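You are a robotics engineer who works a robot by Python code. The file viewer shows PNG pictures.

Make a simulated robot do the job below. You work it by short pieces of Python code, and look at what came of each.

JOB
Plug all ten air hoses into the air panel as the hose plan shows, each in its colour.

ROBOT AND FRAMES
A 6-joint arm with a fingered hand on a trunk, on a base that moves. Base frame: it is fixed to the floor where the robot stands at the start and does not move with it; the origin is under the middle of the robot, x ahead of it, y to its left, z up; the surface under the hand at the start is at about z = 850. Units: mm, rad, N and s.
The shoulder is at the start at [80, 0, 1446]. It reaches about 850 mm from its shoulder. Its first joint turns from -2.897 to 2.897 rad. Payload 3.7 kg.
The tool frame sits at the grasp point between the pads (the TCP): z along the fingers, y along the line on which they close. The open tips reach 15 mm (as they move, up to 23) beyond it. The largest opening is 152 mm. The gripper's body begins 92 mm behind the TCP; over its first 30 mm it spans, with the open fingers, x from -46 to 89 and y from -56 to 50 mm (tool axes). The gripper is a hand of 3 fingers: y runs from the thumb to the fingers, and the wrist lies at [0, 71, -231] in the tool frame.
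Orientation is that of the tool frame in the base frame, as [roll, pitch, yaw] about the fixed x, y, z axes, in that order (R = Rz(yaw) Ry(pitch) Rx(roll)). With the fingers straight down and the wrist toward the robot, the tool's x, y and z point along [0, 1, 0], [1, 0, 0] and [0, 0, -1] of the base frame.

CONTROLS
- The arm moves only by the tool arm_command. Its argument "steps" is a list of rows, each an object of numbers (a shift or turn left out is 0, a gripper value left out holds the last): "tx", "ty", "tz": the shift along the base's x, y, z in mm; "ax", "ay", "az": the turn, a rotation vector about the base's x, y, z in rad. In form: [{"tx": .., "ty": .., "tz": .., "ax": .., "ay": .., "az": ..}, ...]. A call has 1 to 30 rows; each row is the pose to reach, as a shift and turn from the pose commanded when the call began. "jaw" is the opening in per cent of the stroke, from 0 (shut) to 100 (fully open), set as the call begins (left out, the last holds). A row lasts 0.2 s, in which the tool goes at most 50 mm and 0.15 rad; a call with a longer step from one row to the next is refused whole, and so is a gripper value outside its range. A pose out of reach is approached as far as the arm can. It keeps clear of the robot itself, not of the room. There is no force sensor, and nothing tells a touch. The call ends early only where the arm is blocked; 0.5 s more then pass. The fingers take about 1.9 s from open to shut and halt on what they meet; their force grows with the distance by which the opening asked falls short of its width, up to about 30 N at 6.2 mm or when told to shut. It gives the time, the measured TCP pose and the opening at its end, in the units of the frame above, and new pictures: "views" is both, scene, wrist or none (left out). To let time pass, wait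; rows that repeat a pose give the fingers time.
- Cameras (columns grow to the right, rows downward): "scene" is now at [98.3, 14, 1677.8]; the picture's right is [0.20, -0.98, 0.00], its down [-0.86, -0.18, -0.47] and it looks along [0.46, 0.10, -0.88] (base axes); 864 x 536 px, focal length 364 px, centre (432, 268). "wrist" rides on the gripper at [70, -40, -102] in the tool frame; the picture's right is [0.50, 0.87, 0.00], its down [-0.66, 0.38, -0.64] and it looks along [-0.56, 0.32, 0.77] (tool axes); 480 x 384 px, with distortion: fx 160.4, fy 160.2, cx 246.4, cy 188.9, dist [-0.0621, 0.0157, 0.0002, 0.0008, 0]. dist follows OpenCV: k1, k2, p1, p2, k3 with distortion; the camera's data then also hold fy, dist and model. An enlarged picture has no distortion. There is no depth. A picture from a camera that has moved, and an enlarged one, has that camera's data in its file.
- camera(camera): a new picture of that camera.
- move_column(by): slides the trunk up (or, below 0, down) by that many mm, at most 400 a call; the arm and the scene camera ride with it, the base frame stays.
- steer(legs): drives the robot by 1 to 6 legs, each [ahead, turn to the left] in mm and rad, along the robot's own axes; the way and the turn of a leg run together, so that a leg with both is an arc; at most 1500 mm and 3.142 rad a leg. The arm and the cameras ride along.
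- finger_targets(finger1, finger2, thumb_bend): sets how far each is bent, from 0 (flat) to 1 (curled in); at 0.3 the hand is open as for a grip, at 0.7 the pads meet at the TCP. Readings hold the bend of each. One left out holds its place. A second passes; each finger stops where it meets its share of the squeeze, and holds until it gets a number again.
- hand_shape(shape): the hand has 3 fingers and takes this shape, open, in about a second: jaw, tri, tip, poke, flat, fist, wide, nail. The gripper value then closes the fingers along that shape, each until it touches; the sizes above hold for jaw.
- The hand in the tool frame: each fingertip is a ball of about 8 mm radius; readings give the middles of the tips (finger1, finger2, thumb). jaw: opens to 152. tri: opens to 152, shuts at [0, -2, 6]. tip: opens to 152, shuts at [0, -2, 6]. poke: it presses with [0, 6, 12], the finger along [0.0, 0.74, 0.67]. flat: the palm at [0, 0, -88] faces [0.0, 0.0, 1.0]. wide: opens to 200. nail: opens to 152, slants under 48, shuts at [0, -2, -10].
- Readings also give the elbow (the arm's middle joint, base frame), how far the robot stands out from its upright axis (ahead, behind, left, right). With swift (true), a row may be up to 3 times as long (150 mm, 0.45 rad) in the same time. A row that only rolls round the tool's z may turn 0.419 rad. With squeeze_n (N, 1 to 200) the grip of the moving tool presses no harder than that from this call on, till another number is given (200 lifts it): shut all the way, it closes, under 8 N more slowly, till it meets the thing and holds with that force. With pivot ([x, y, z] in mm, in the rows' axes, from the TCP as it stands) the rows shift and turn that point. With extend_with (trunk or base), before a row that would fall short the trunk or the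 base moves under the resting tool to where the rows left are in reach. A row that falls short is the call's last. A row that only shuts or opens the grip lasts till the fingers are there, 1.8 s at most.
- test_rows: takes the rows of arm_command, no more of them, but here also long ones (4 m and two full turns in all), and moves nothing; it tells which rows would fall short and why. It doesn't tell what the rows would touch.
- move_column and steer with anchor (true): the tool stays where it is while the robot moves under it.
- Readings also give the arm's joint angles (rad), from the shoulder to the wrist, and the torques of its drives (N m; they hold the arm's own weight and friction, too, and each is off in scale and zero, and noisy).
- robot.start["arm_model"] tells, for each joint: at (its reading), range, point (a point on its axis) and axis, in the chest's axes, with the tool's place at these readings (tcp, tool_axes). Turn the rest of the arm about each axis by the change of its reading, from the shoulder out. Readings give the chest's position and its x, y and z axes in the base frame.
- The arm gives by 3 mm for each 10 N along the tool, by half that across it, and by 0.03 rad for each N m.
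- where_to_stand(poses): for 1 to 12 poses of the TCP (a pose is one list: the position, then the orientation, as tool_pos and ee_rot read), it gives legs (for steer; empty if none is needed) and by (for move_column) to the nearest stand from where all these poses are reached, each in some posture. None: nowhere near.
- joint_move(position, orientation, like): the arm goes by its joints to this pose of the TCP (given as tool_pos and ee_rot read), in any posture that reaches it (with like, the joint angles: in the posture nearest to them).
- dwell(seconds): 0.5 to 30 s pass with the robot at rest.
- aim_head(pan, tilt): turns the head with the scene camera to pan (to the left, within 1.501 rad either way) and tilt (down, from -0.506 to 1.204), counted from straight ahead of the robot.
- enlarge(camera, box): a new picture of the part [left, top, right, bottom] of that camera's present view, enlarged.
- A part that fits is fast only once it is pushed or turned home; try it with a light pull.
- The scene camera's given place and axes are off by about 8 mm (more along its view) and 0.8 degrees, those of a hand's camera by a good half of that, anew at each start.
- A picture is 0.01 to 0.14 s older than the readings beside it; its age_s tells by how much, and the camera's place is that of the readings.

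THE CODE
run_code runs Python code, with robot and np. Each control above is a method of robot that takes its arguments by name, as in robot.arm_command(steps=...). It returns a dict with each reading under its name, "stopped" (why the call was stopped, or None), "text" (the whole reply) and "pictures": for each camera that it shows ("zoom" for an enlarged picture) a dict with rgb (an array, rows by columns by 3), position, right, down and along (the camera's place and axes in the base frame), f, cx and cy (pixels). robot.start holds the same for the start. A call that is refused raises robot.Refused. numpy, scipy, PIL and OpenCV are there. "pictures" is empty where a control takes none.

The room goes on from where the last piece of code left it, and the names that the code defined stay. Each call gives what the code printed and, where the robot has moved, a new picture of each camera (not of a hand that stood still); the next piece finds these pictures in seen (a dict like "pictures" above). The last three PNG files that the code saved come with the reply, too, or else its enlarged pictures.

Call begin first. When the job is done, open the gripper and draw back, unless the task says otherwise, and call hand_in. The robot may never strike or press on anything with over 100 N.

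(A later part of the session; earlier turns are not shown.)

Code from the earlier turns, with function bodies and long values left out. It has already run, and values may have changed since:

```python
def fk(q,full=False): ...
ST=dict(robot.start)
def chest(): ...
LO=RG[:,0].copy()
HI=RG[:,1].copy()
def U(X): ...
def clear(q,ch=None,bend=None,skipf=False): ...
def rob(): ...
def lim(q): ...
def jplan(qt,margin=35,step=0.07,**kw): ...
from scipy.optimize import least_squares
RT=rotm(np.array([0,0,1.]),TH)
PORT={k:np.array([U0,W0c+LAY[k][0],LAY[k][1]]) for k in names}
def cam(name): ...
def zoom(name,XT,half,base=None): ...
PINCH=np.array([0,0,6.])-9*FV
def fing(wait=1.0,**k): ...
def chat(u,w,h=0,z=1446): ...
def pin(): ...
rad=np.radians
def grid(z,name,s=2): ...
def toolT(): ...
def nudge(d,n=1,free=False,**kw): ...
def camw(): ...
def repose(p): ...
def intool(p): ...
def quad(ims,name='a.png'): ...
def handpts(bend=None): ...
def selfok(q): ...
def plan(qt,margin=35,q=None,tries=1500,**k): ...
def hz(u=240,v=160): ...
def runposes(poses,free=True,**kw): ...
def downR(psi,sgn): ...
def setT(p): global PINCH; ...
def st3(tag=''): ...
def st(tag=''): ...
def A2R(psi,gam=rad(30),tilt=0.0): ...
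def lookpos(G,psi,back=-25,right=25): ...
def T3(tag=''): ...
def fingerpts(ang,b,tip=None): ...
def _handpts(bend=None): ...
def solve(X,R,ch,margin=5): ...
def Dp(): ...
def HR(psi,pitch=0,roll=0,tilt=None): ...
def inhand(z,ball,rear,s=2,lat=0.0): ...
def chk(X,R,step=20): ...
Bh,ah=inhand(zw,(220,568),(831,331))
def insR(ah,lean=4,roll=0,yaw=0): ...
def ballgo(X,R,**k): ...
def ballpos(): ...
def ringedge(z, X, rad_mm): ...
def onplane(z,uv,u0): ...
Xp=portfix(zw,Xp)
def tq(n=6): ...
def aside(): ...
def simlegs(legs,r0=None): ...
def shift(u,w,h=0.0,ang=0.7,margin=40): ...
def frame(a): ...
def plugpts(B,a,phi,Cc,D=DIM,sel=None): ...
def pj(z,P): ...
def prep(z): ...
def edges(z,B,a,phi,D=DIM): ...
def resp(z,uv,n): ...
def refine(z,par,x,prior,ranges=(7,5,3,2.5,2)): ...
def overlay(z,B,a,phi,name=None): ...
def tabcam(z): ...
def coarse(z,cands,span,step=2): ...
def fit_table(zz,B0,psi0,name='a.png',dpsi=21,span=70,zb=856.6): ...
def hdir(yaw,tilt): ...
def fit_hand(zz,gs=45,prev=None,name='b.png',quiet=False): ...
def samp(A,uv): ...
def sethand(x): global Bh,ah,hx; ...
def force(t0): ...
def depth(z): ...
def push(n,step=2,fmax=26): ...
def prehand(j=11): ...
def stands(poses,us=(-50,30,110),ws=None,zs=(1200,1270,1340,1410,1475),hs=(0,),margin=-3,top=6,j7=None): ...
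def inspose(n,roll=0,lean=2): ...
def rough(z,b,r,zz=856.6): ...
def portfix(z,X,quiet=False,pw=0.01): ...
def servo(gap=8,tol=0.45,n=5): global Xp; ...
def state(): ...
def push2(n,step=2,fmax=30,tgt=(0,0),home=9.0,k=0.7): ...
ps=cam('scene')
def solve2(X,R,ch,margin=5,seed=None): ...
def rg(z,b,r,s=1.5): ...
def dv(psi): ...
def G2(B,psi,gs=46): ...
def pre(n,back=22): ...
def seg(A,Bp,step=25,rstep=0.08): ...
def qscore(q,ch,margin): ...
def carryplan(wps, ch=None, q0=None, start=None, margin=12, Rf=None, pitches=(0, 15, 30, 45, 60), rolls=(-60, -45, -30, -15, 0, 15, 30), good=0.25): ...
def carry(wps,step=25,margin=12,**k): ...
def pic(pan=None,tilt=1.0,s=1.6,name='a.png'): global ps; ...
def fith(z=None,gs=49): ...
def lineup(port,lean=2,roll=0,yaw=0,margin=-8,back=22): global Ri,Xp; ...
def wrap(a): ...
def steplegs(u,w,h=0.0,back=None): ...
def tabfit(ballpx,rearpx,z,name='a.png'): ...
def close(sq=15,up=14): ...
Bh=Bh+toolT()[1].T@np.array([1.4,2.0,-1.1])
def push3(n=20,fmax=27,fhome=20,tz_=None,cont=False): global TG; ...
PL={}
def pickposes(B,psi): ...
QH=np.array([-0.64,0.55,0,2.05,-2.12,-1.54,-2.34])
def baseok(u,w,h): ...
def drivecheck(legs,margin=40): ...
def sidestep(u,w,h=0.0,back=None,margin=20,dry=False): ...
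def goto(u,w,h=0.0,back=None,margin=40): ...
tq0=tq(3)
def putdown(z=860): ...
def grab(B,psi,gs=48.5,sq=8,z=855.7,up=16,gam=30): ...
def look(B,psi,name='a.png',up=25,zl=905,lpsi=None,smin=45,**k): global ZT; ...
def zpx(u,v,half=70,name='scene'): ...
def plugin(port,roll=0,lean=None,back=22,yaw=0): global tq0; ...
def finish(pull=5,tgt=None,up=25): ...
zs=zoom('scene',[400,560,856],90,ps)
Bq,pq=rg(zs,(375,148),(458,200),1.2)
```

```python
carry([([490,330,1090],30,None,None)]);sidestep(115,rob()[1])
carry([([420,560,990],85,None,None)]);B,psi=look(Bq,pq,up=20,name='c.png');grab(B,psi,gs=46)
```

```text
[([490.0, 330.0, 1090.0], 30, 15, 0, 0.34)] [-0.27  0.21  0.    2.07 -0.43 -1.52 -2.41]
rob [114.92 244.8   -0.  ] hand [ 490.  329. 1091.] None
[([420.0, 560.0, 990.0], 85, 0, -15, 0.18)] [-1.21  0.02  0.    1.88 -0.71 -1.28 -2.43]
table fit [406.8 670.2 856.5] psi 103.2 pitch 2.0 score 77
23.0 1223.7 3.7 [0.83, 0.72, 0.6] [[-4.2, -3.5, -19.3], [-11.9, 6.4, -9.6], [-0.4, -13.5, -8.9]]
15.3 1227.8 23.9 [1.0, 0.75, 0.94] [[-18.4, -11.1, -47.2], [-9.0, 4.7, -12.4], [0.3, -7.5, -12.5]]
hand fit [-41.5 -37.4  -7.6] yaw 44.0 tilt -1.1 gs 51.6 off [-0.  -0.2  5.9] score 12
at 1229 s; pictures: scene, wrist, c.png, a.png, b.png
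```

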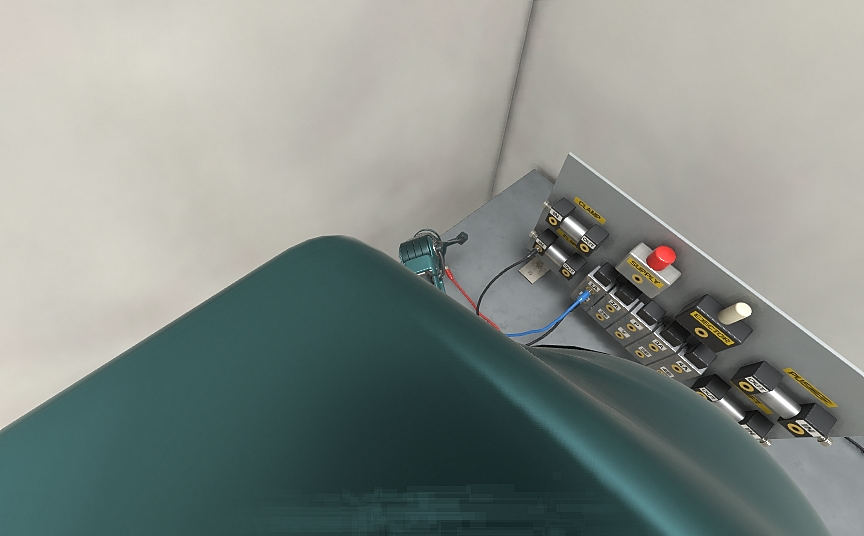

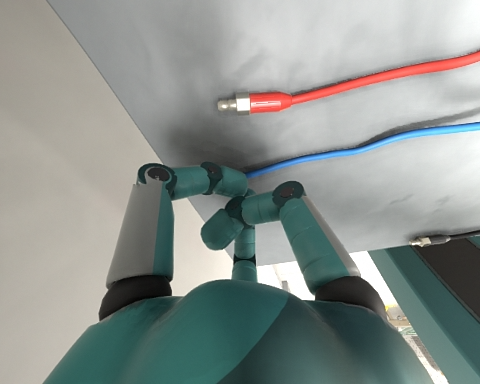

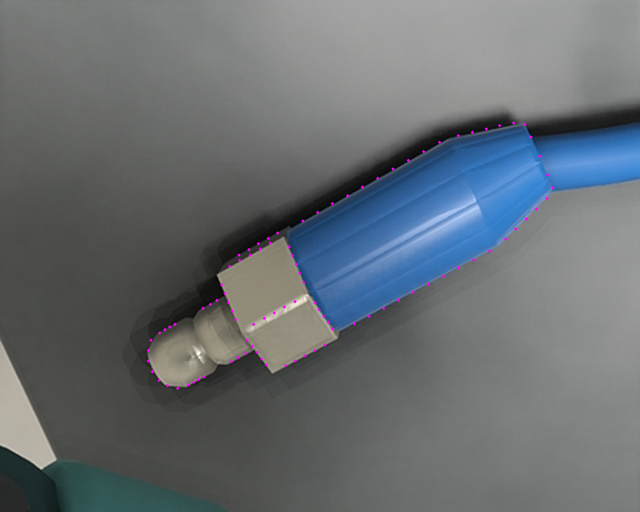

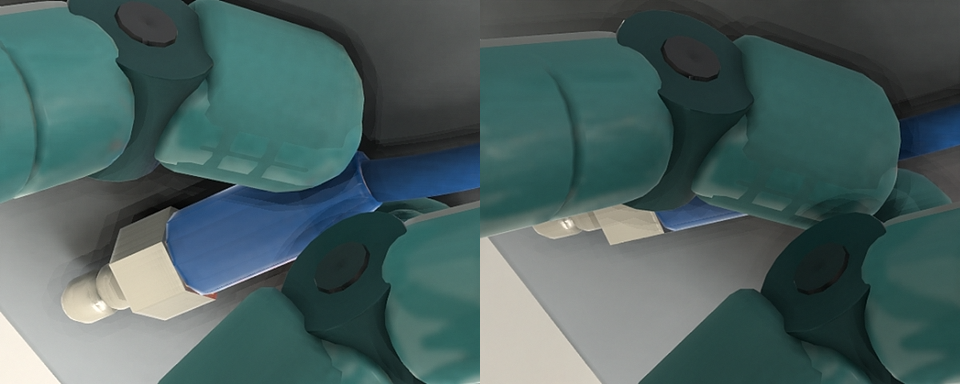

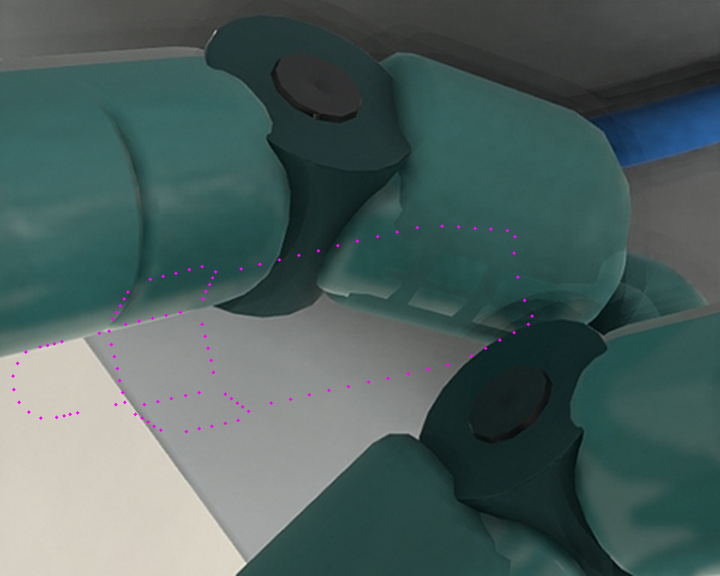

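```python
prehand();B,psi=look(B+5*dv(psi),psi,up=0,name='c.png');grab(B,psi,gs=48.5)
```

```text
28.0 1232.3 26.9 [1.0, 0.71, 0.58] [[-18.9, -10.7, -47.2], [-14.4, 7.6, -10.5], [-0.2, -16.5, -10.0]]
table fit [411.2 674.  856.6] psi 89.9 pitch 0.3 score 85
23.3 1237.1 3.1 [0.83, 0.72, 0.6] [[-5.2, -2.8, -18.3], [-11.7, 6.5, -10.2], [0.3, -13.4, -9.3]]
20.2 1241.9 25.9 [1.0, 0.74, 0.92] [[-18.7, -11.2, -46.6], [-10.0, 5.6, -10.3], [0.7, -11.5, -9.4]]
hand fit [-49.4 -25.9   1.6] yaw 27.1 tilt 10.2 gs 51.5 off [0.4 0.2 2.3] score 56
at 1243 s; pictures: scene, wrist, c.png, a.png, b.png
```

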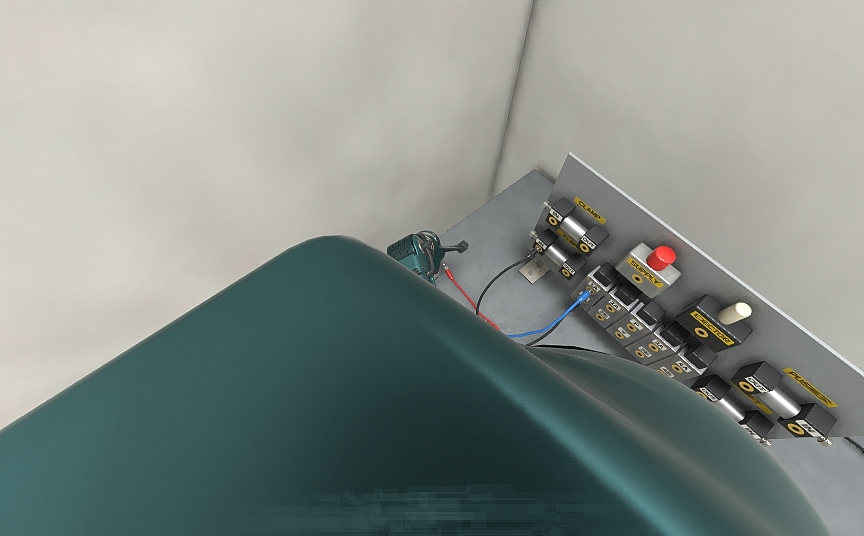

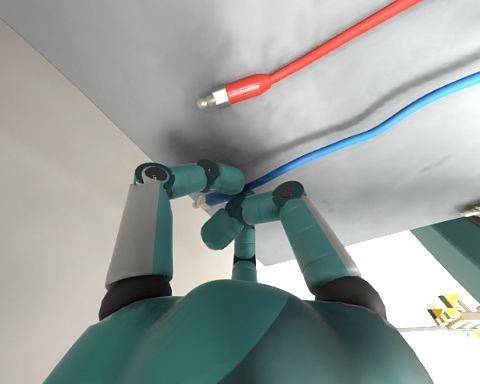

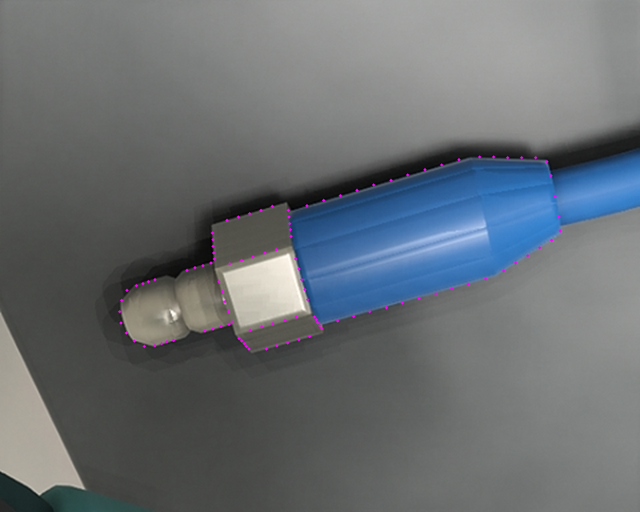

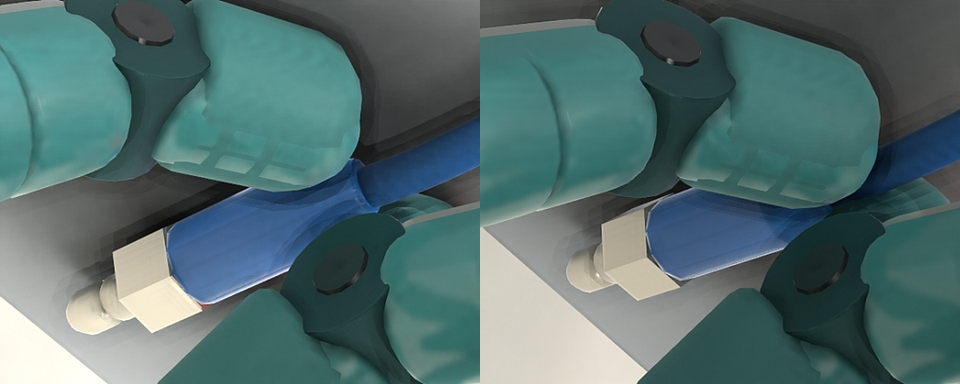

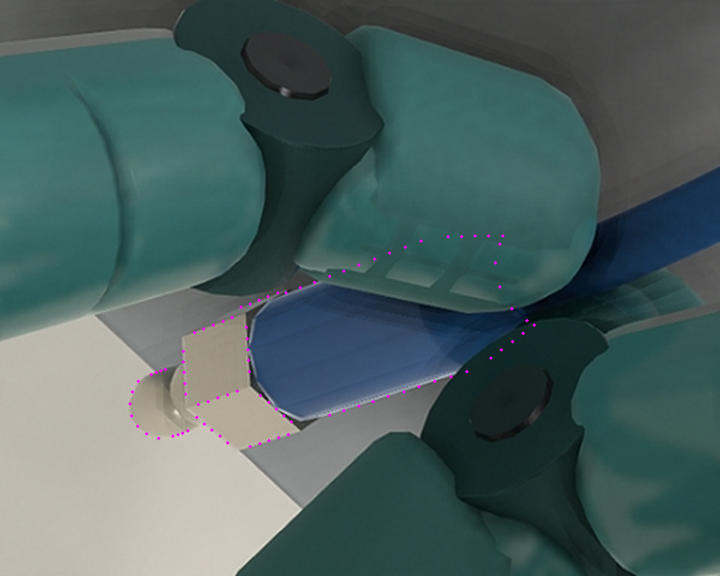

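```python
carry([([410,590,960],80,(0,10),0),([440,500,1040],45,(10,25),None),([500,410,1050],10,(10,25),(0,-12)),([530,381,1008],0,11,-12)],step=15);T3(Dp());fith()
```

```text
[([410.0, 590.0, 960.0], 80, 0, 0, 0.63), ([440.0, 500.0, 1040.0], 45, 10, 0, 0.31), ([500.0, 410.0, 1050.0], 10, 25, 0, 0.25), ([530.0, 381.0, 1008.0], 0, 11, -12, 0.09)] [-0.75  0.17  0.    1.74 -1.04 -1.92 -1.67]
20.2 1249.0 25.9 [1.0, 0.74, 0.92] [[-18.7, -11.2, -46.6], [-10.0, 5.6, -10.3], [0.7, -11.5, -9.4]]
hand fit [-49.6 -25.8   2.3] yaw 27.3 tilt 10.5 gs 51.8 off [0.3 0.5 2.7] score 49
at 1249 s; pictures: scene, wrist, b.png
```

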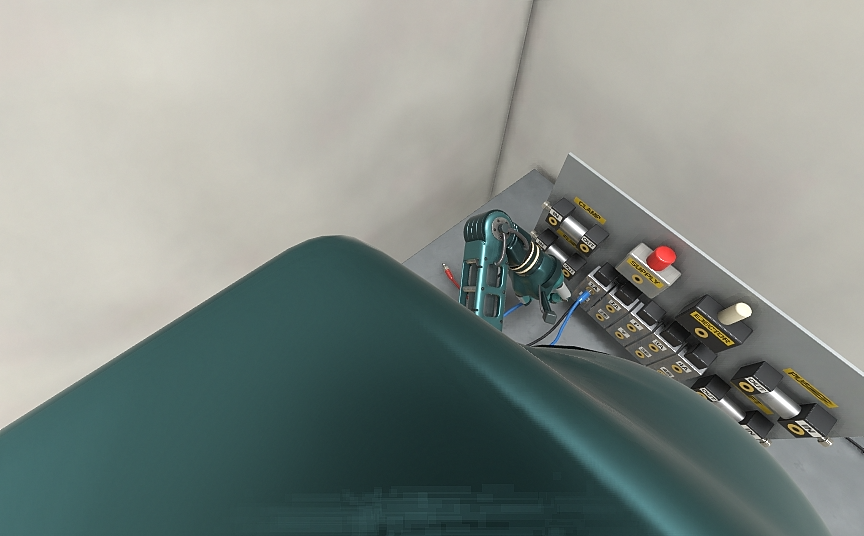

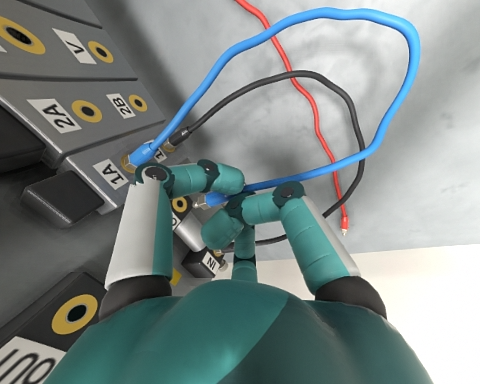

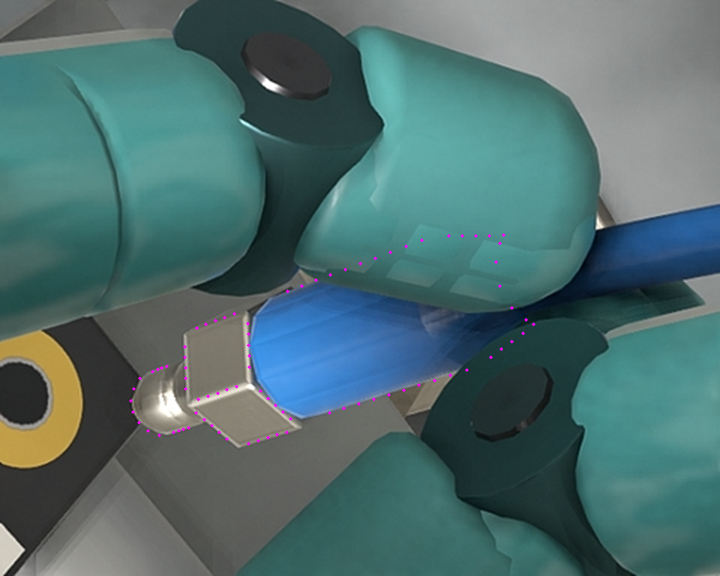

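```python
PLUGGED=['1B','FLAP IN','4B','LIFT IN','1A']
def nbr(port,roll,lean,plugged=None,Bh_=None,ah_=None):
    Bh_=Bh if Bh_ is None else Bh_;ah_=ah if ah_ is None else ah_
    R=insR(ah_,lean,roll);best=(99,);H=handpts()
    for dep in (-20,-5,11):
        p=PORT[port]+[dep,0,0]-R@Bh_;A=p+H[:,:3]@R.T
        for n in (plugged or PLUGGED):
            if n==port: continue
            P=PORT[n];du=np.maximum(0,P[0]-45-A[:,0]);d=np.sqrt(du**2+(A[:,1]-P[1])**2+(A[:,2]-P[2])**2)-7.5-H[:,3];i=d.argmin();best=min(best,(round(float(d[i]),1),n,int(i)))
    return best
for roll in (0,-6,-12,-20): print(roll,nbr('FLAP OUT',roll,12))
ok=plugin('FLAP OUT',roll=-10)
```

```text
0 (3.2, '1A', 20)
-6 (8.7, '1A', 21)
-12 (13.0, '1A', 21)
-20 (12.6, 'FLAP IN', 11)
ring [618.4 381.  993.4] 45
hand fit [-49.5 -25.9   2.3] yaw 27.3 tilt 10.7 gs 51.7 off [0.4 0.3 2.6] score 52
ring [618.6 381.4 993.1] 49
servo err [-2.1  0.2 -0.3]
servo err [0.3 0.3 0. ]
-0:[-0.7, 1.5, 0.7]/43 F2 D18.7
2:[0.4, -0.3, -0.4]/43 F3 D18.7
4:[1.3, -0.0, -0.4]/42 F5 D18.7
6:[2.6, 0.2, -0.0]/42 F7 D18.7
8:[4.4, 0.8, 0.8]/39 F6 D18.7
10:[5.4, -0.3, -0.1]/38 F8 D18.7
12:[6.2, 0.3, -0.6]/36 F13 D18.7
14:[7.3, 0.5, 0.8]/35 F13 D18.7
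16:[7.9, 0.2, 0.9]/36 F16 D18.7
18:[9.0, 0.1, 0.9]/36 F17 D18.7
20:[12.4, 0.3, 1.1]/36 F14 D18.7
22:[12.8, 0.1, 1.0]/36 F19 D18.7
24:[12.9, 0.0, 0.9]/37 F22 D18.7
home [0.2 0.7]
at 1262 s; pictures: scene, wrist, b.png, a.png
```

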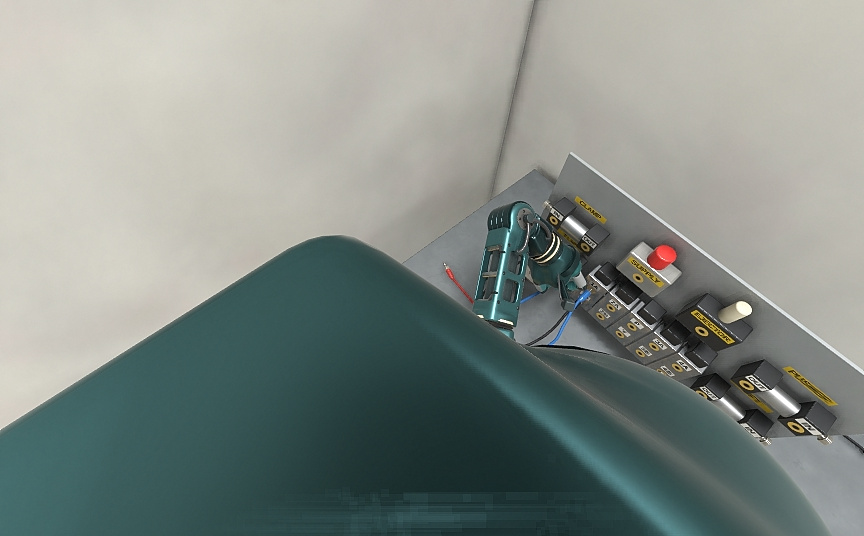

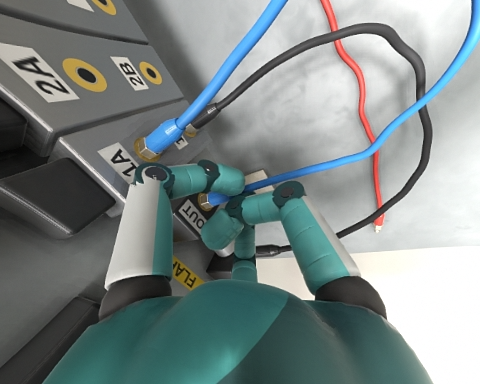

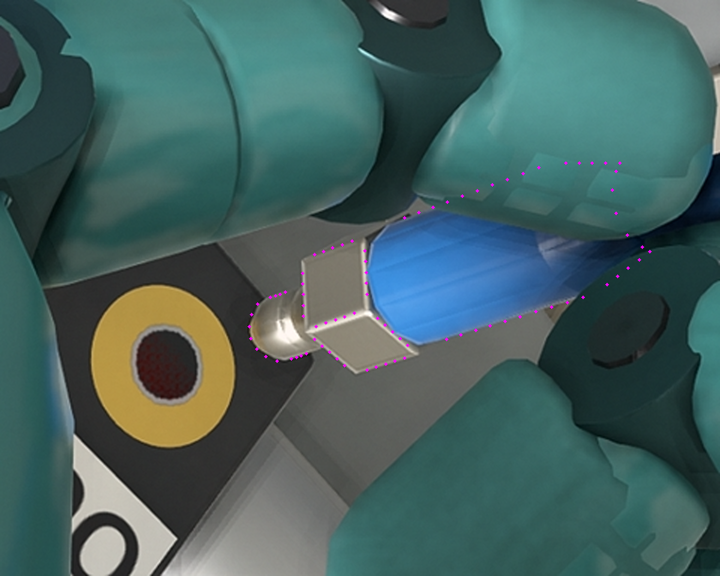

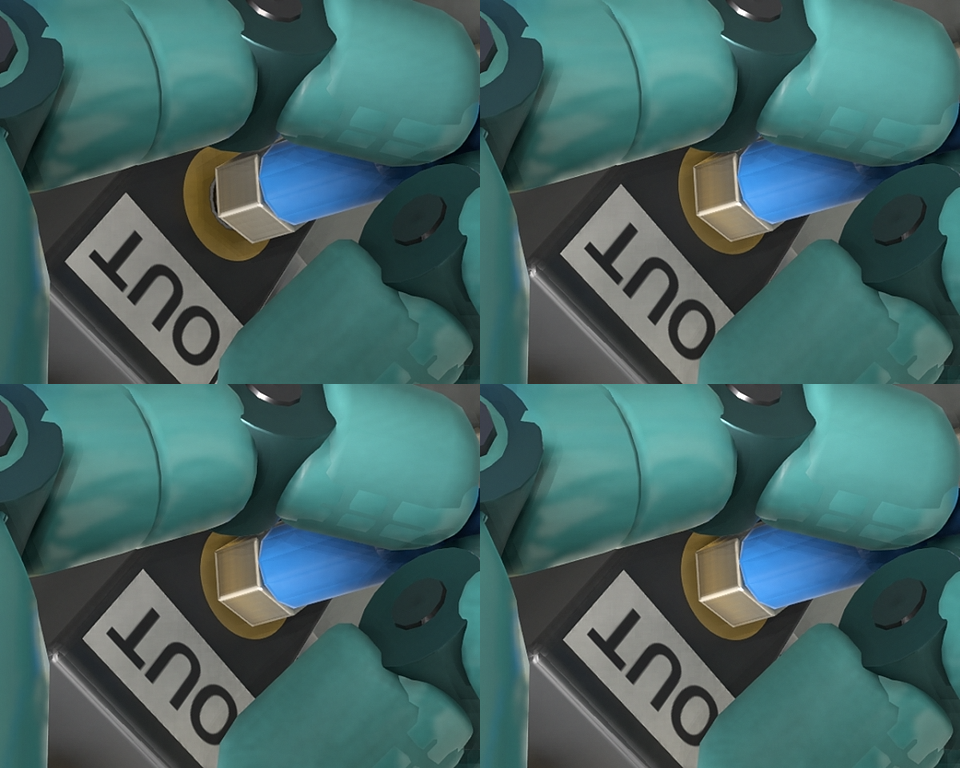

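```python
def finish(pull=7,tgt=None,up=25):
    r=depth(hz(205,200));d0=float(np.clip(r[0][0]-0.5,9,13)) if r else 10
    e=ballpos()-Xp;t=TG if tgt is None else np.array(tgt,float)
    nudge(np.r_[d0,t]-e,4);z0=hz(205,200);print('neutral',depth(z0),force(tq0).round(0));b=0
    while b<pull:
        nudge([-2.5,0,0]);b+=2.5;F=force(tq0)
        if F[0]<-4: break
    z1=hz(205,200);print('pull',b,depth(z1),F.round(0),Dp())
    nudge([b-2,0,0],2)
    fing(finger2=0.6,thumb_bend=0.57,wait=0.5);z2=hz(205,200)
    nudge([-3,0,0]);nudge(-up*toolT()[1][:,2],3)
    z3=zoom('wrist',Xp-[15,0,0],40);quad([z0['rgb'],z1['rgb'],z2['rgb'],z3['rgb']])
finish();PLUGGED.append('FLAP OUT');carry([([540,370,1080],0,(15,30),None),([500,300,1180],0,None,None)]);prehand();jplan(QH)
goto(-60,rob()[1],0);pic(0.1,1.0,name=None);zs=zoom('scene',[500,220,930],150,ps);grid(zs,'b.png',1.4)
```

```text
neutral (array([11.7,  0.2,  0.8]), 36) [4. 2. 1.]
pull 7.5 (array([9. , 1.2, 1.2]), 37) [-6.  2. -0.] 18.7
[([540.0, 370.0, 1080.0], 0, 30, 15, 0.21), ([500.0, 300.0, 1180.0], 0, 60, -15, 0.21)] [-0.98 -0.2   0.    2.32 -1.68 -1.78 -1.37]
29.0 1276.3 26.2 [1.0, 0.71, 0.58] [[-18.8, -10.8, -47.1], [-14.4, 8.9, -11.0], [0.0, -16.3, -11.5]]
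rob [-67.51 247.48  -0.01]
at 1283 s; pictures: scene, wrist, a.png, b.png
```

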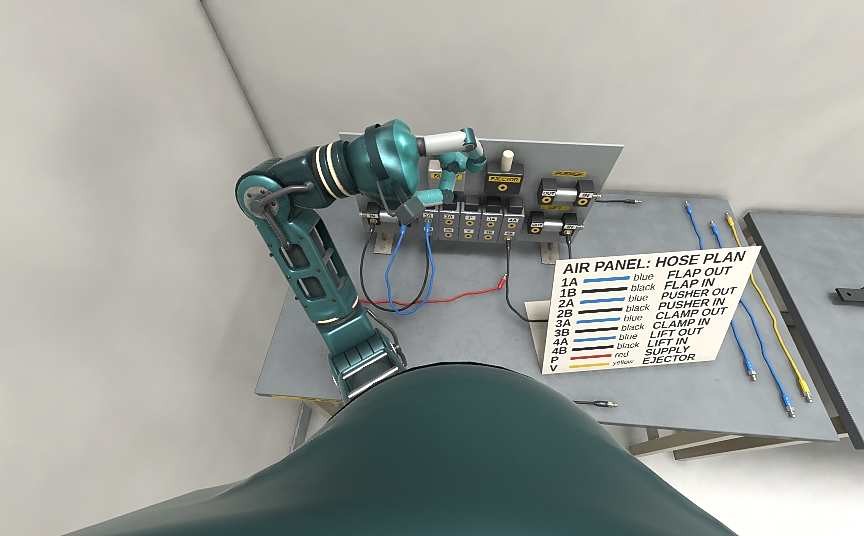

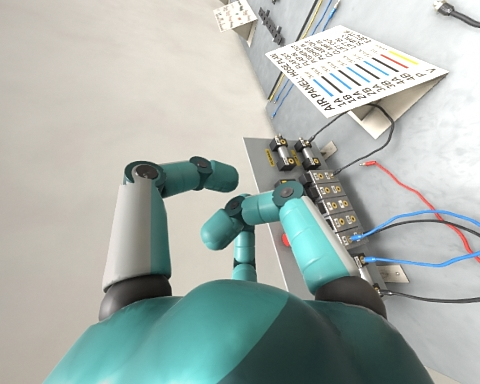

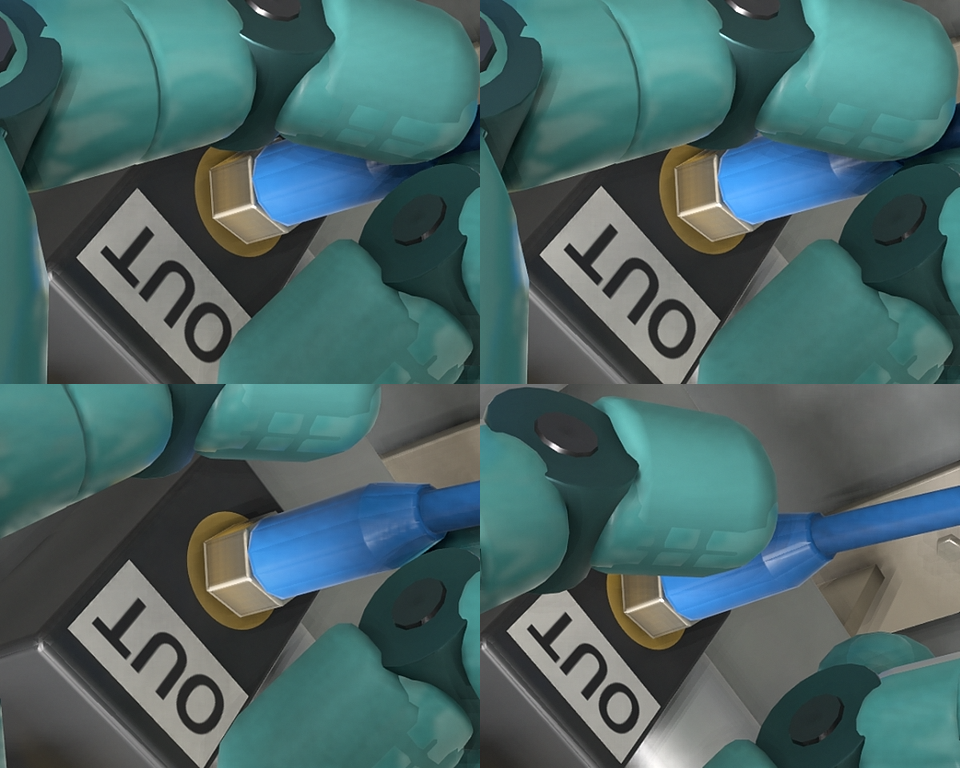

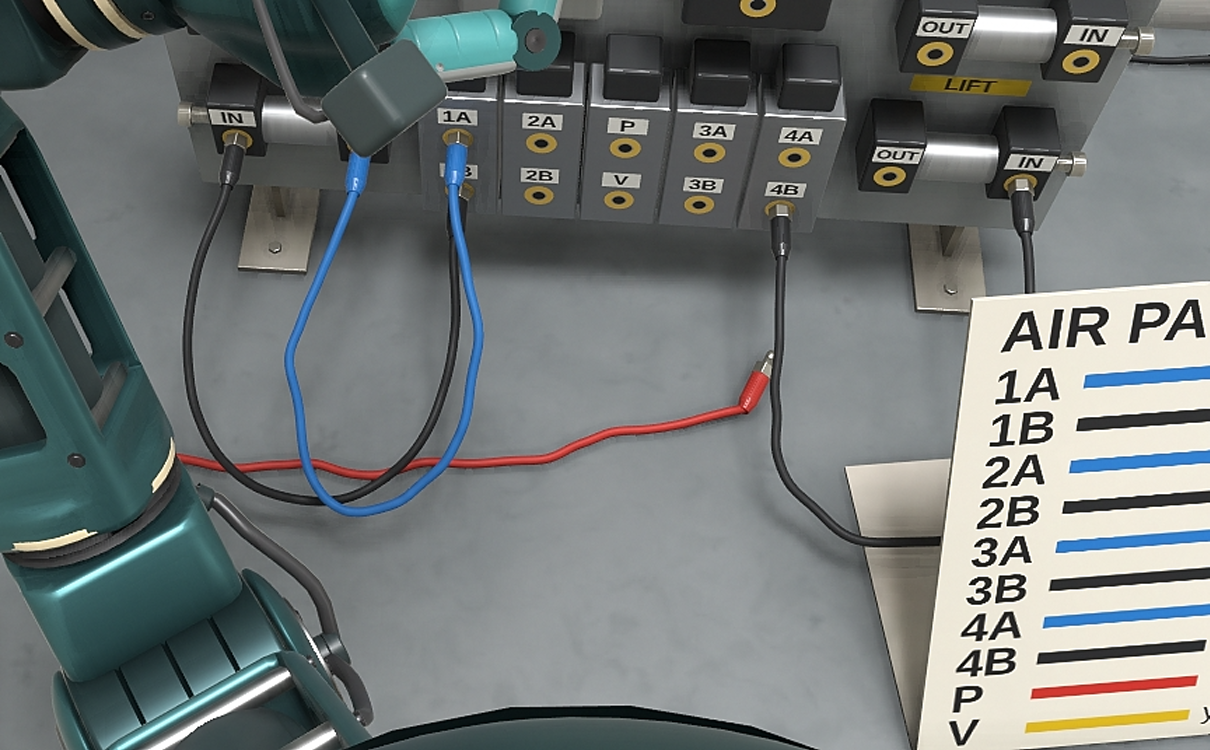

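```python
B_,p_=PL['B3n'];RL=(-60,-45,-30,-15,0,15,30,45,60)
for st in ((-110,-760,0),(-110,-760,0.5)):
    ch=chat(*st,1475);b=solve(*pickposes(B_,p_)[0],ch);print(b)
    try: pl=carryplan([([295,-517,950],(180,200),None,None),([300,-520,1080],(225,),None,None),([300,-520,1180],(270,),None,None),([300,-520,1280],(330,),None,None),([290,-520,1400],(370,390),(45,60),(-45,-60))],ch=ch,q0=b[1],start=pickposes(B_,p_)[0],rolls=RL)
    except AssertionError as e: print(e)
```

```text
(0.5764723804966414, array([-0.462,  0.382,  0.   ,  0.964,  0.705, -1.431,  1.387]), 69.3)
('no way to', array([ 300., -520., 1080.]), 225)
(0.5033184907534298, array([ 0.135,  0.356,  0.   ,  1.006,  0.691, -1.504,  1.325]), 69.3)
('no way to', array([ 300., -520., 1080.]), 225)
at 1283 s; pictures: none, as the robot has not moved
```

```python
def pinq(q,ch):
    c,C=ch;p,R=fk(q);return U(c+C@(p+R@PINCH)),RT.T@C@R
def posik(X,q,ch):
    q=q.copy();I=[0,1,3]
    def f(x): q[I]=x;return pinq(q,ch)[0]-X
    s=least_squares(f,np.clip(q[I],LO[I]+0.06,HI[I]-0.06),bounds=(LO[I]+0.05,HI[I]-0.05));q[I]=s.x;return q,np.linalg.norm(s.fun)
FWD=-np.array([np.cos(rad(30)),np.sin(rad(30)),0])
def wristplan(keys,ch=None,q0=None,margin=15,verbose=True):
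    ch=ch or chest();q=np.array(ST['joint angles']) if q0 is None else q0.copy();X0=pinq(q,ch)[0];out=[]
    for X,wj in keys:
        X=np.array(X,float);w0=q[4:].copy();wj=np.array(wj,float);n=int(max(np.linalg.norm(X-X0)/25,np.abs(wj-w0).max()/0.08,1))+1;m=9
        for s in np.linspace(0,1,n+1)[1:]:
            q=q.copy();q[4:]=w0+(wj-w0)*s;q,e=posik(X0+(X-X0)*s,q,ch);assert e<15,('pos',X,s,e,q.round(2))
            cl=clear(q,ch,skipf=True);assert cl[0]>margin and selfok(q),('clear',X,s,cl,selfok(q),q.round(2));out.append(q);m=min(m,lim(q))
        X0=X;R=pinq(q,ch)[1];f=R@FWD
        if verbose: print(X,q.round(2),'plug psi %.0f elev %.0f'%(np.degrees(np.arctan2(f[1],f[0])),np.degrees(np.arcsin(f[2]))),'toolz',R[:,2].round(1),'m',round(m,2))
    return out
def runq(qs):
    ch=chest();poses=[];A=pin()
    for q in qs:
        X,R=pinq(q,ch);poses+=seg(A,(X,R),40,0.12);A=(X,R)
    r=runposes(poses);e=np.abs(np.array(ST['joint angles'])-qs[-1]).max()
    if e>0.15: print('posture differs',np.round(ST['joint angles'],2),qs[-1].round(2))
ch=chat(-110,-760,0,1475);b=solve(*pickposes(B_,p_)[0],ch)
keys=[([295,-517,930],(0.7,-1.55,1.35)),([300,-520,1020],(0.3,-1.5,0.5)),([300,-520,1100],(-0.4,-1.4,-0.6)),([300,-520,1200],(-1.2,-1.4,-1.6)),([290,-520,1400],QH[4:])]
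qs=wristplan(keys,ch,b[1])
```

```text
[ 295. -517.  930.] [-0.46  0.15  0.    1.56  0.7  -1.55  1.35] plug psi -176 elev -16 toolz [ 0.3  0.1 -1. ] m 0.46
[ 300. -520. 1020.] [-0.58 -0.12  0.    2.05  0.3  -1.5   0.5 ] plug psi -105 elev -49 toolz [ 0.8  0.4 -0.5] m 0.46
[ 300. -520. 1100.] [-0.72 -0.2   0.    2.26 -0.4  -1.4  -0.6 ] plug psi -40 elev 11 toolz [ 0.6  0.7 -0.4] m 0.31
[ 300. -520. 1200.] [-1.05 -0.04  0.    2.37 -1.2  -1.4  -1.6 ] plug psi 30 elev 56 toolz [ 0.7  0.4 -0.6] m 0.19
[ 290. -520. 1400.] [-1.23  0.61  0.    1.89 -2.12 -1.54 -2.34] plug psi 37 elev 40 toolz [ 0.8 -0.6 -0.3] m 0.19
at 1283 s; pictures: none, as the robot has not moved
```

```python
for j6 in (-1.9,-1.0):
    print(j6);keys=[([295,-517,930],(0.7,-1.5,1.35)),([300,-520,1020],(0.3,j6,0.5)),([300,-520,1100],(-0.4,j6,-0.6)),([300,-520,1200],(-1.2,-1.4,-1.6)),([290,-520,1400],QH[4:])]
    try: qs=wristplan(keys,ch,b[1])
    except AssertionError as e: print(e)
goto(-110,-760,0.0,back=False);pic(0.3,1.0,name=None)
```

```text
-1.9
[ 295. -517.  930.] [-0.46  0.12  0.    1.59  0.7  -1.5   1.35] plug psi -178 elev -18 toolz [ 0.3  0.2 -0.9] m 0.51
[ 300. -520. 1020.] [-0.57  0.06  0.    2.    0.3  -1.9   0.5 ] plug psi -106 elev -35 toolz [ 0.6  0.4 -0.7] m 0.11
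[ 300. -520. 1100.] [-0.75  0.    0.    2.26 -0.4  -1.9  -0.6 ] plug psi -46 elev 4 toolz [ 0.6  0.5 -0.6] m 0.11
[ 300. -520. 1200.] [-1.05 -0.04  0.    2.37 -1.2  -1.4  -1.6 ] plug psi 30 elev 56 toolz [ 0.7  0.4 -0.6] m 0.15
[ 290. -520. 1400.] [-1.23  0.61  0.    1.89 -2.12 -1.54 -2.34] plug psi 37 elev 40 toolz [ 0.8 -0.6 -0.3] m 0.19
-1.0
[ 295. -517.  930.] [-0.46  0.12  0.    1.59  0.7  -1.5   1.35] plug psi -178 elev -18 toolz [ 0.3  0.2 -0.9] m 0.51
('clear', array([ 300., -520., 1020.]), np.float64(0.8181818181818182), (138.1, 'table2', 40), np.False_, array([-0.61, -0.22,  0.  ,  1.97,  0.37, -1.09,  0.65]))
rob [-130.3  -765.7    -0.07]
at 1297 s; pictures: scene, wrist
```

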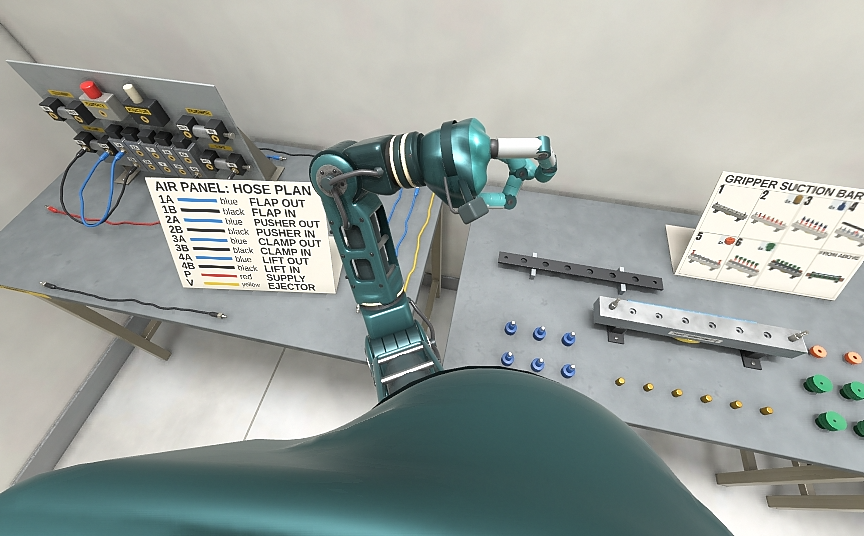

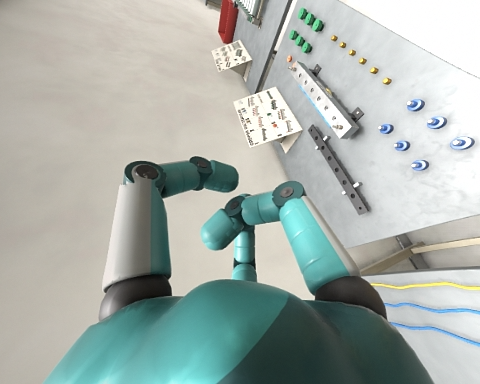

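```python
B,psi=look(*PL['B3n'],name='c.png');print(np.round(ST['joint angles'],2));grab(B,psi,gs=48.5)
```

```text
cart: ('unreachable', array([ 308., -769., 1323.]), array([-0.64,  0.62,  0.  ,  1.69, -2.31, -2.01, -2.05]), np.float64(1.484975667885196))
table fit [ 246.3 -516.6  856.6] psi -180.4 pitch -0.0 score 73
[-0.52  0.26  0.    1.33  0.69 -1.64  1.53]
23.6 1315.7 3.4 [0.83, 0.72, 0.61] [[-4.7, -2.5, -19.2], [-12.6, 8.7, -8.9], [-0.4, -11.5, -9.1]]
19.2 1320.2 26.5 [1.0, 0.74, 0.91] [[-18.7, -10.8, -46.9], [-10.1, 6.0, -11.2], [0.1, -10.2, -10.0]]
hand fit [-47.3 -27.6   0.3] yaw 29.6 tilt 8.9 gs 50.5 off [ 1.1 -0.9  3.1] score 47
at 1321 s; pictures: scene, wrist, c.png, a.png, b.png
```

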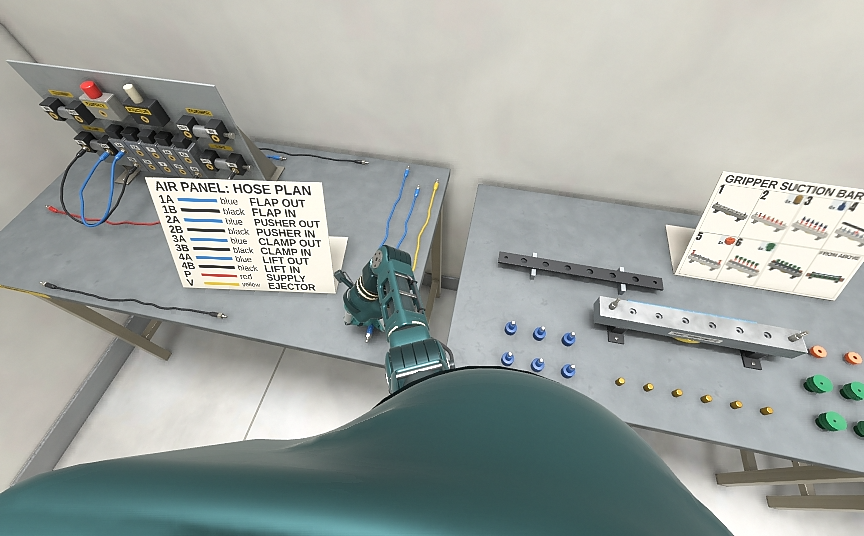

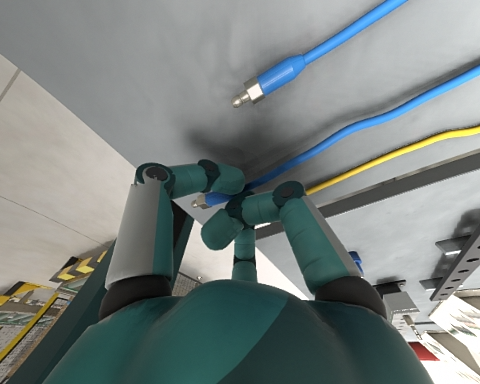

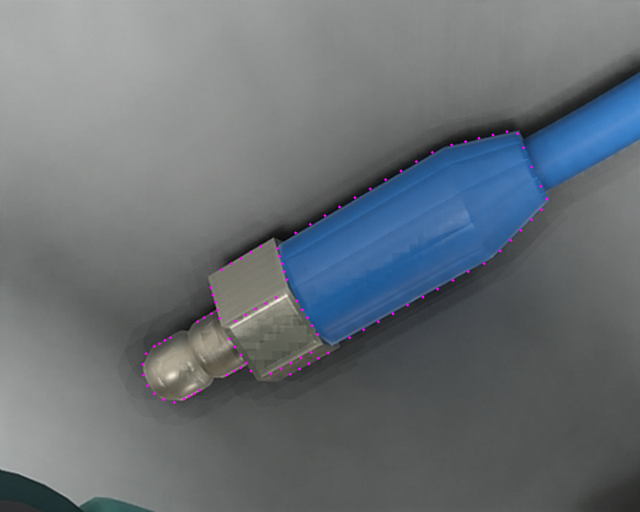

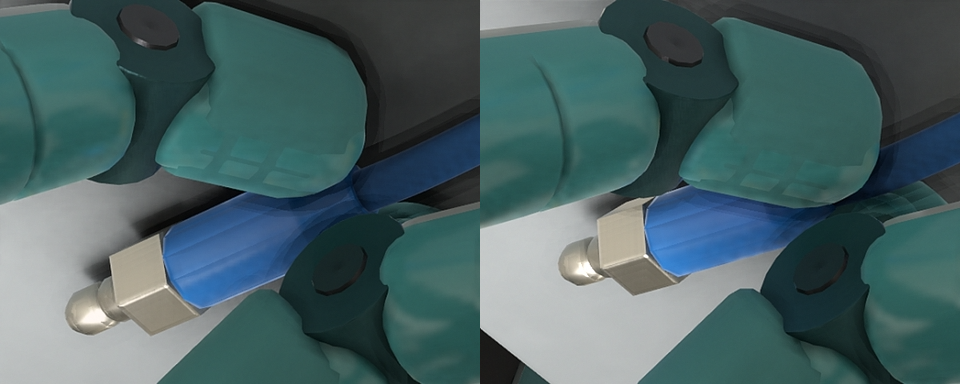

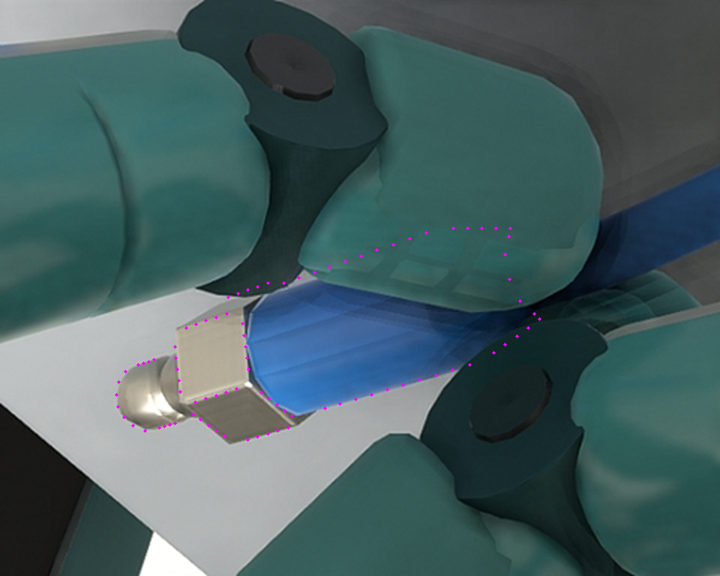

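```python
keys=[([295,-517,950],(0.7,-1.8,1.45)),([305,-517,1050],(0.3,-1.8,0.6)),([310,-517,1140],(-0.4,-1.75,-0.6)),([310,-517,1240],(-1.2,-1.5,-1.6)),([310,-517,1410],QH[4:])]
qs=wristplan(keys);n=len(qs);ims=[]
for a,b_ in ((0,n//3),(n//3,2*n//3),(2*n//3,n)): runq(qs[a:b_]);T3(Dp());ims.append(cam('wrist')['rgb'])
quad(ims)
```

```text
[ 295. -517.  950.] [-0.54  0.58  0.    0.96  0.7  -1.8   1.45] plug psi -170 elev 7 toolz [-0.1 -0.1 -1. ] m 0.21
[ 305. -517. 1050.] [-0.66  0.08  0.    2.02  0.3  -1.8   0.6 ] plug psi -111 elev -42 toolz [ 0.7  0.3 -0.6] m 0.21
[ 310. -517. 1140.] [-0.8   0.03  0.    2.27 -0.4  -1.75 -0.6 ] plug psi -45 elev 6 toolz [ 0.7  0.6 -0.4] m 0.21
[ 310. -517. 1240.] [-1.08  0.14  0.    2.32 -1.2  -1.5  -1.6 ] plug psi 13 elev 58 toolz [ 0.8  0.3 -0.5] m 0.22
[ 310. -517. 1410.] [-1.21  0.71  0.    1.65 -2.12 -1.54 -2.34] plug psi 35 elev 34 toolz [ 0.7 -0.7 -0.3] m 0.25
19.2 1326.0 26.5 [1.0, 0.74, 0.92] [[-18.7, -10.8, -46.9], [-10.1, 6.0, -11.2], [0.1, -10.2, -10.0]]
14.4 1330.2 24.9 [1.0, 0.76, 0.93] [[-18.7, -10.8, -46.9], [-7.9, 4.6, -14.1], [-0.1, -7.2, -11.6]]
14.4 1335.0 24.9 [1.0, 0.76, 0.93] [[-18.7, -10.8, -46.9], [-7.9, 4.6, -14.1], [-0.1, -7.2, -11.6]]
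at 1335 s; pictures: scene, wrist, a.png
```

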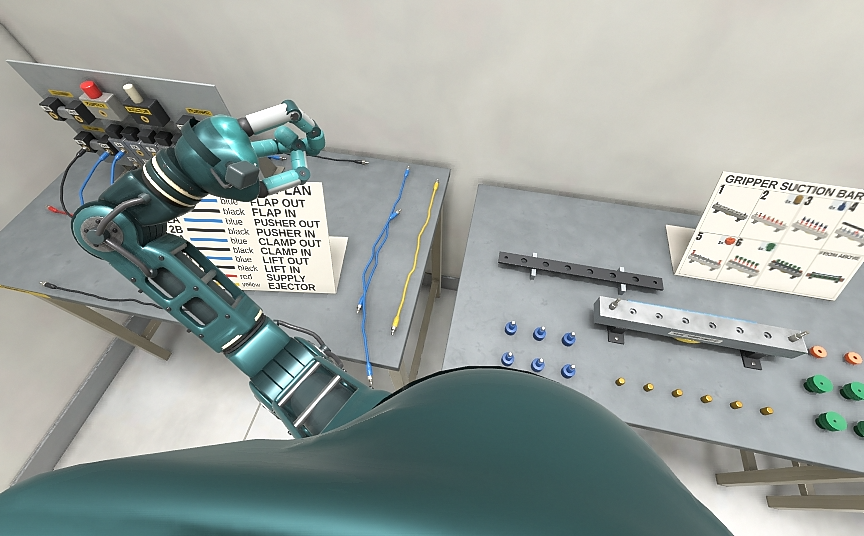

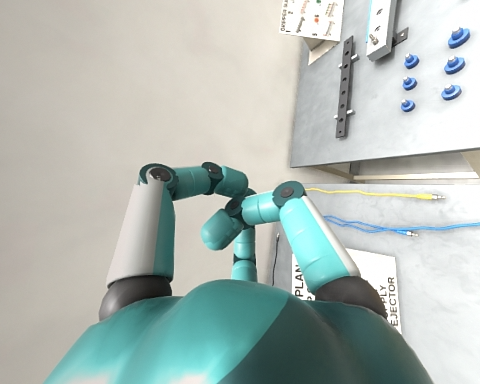

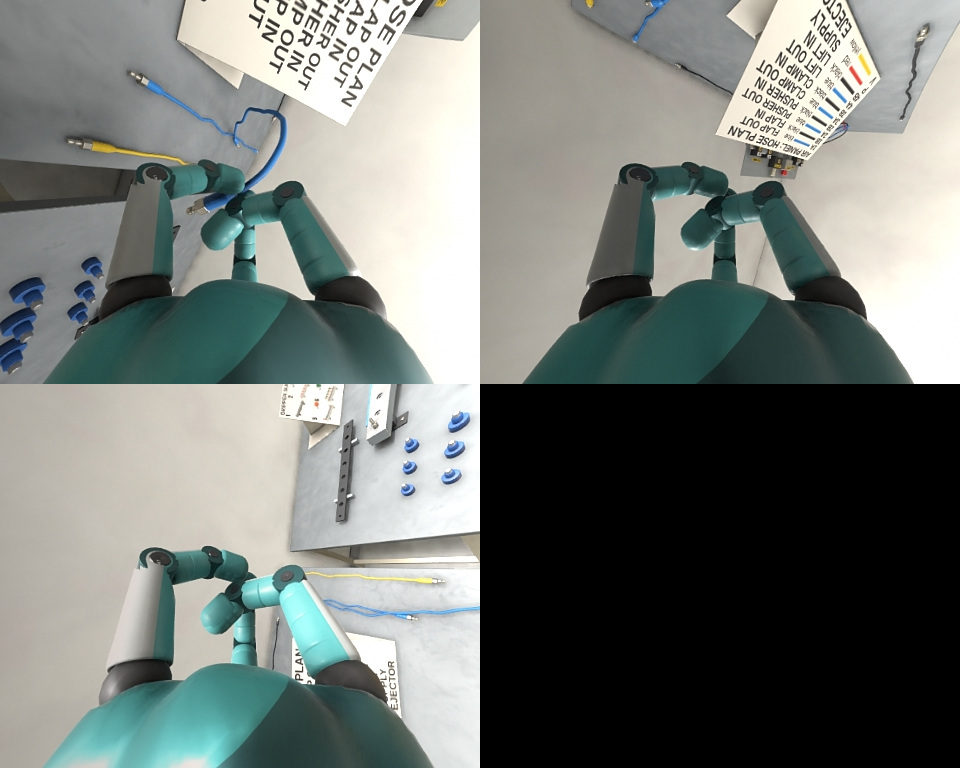

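```python
pic(name=None);zs=zpx(385,335,100);grid(zs,'a.png',1.4);zs2=zpx(400,225,100);grid(zs2,'b.png',1.4)
```

```text
at 1335 s; pictures: a.png, b.png
```

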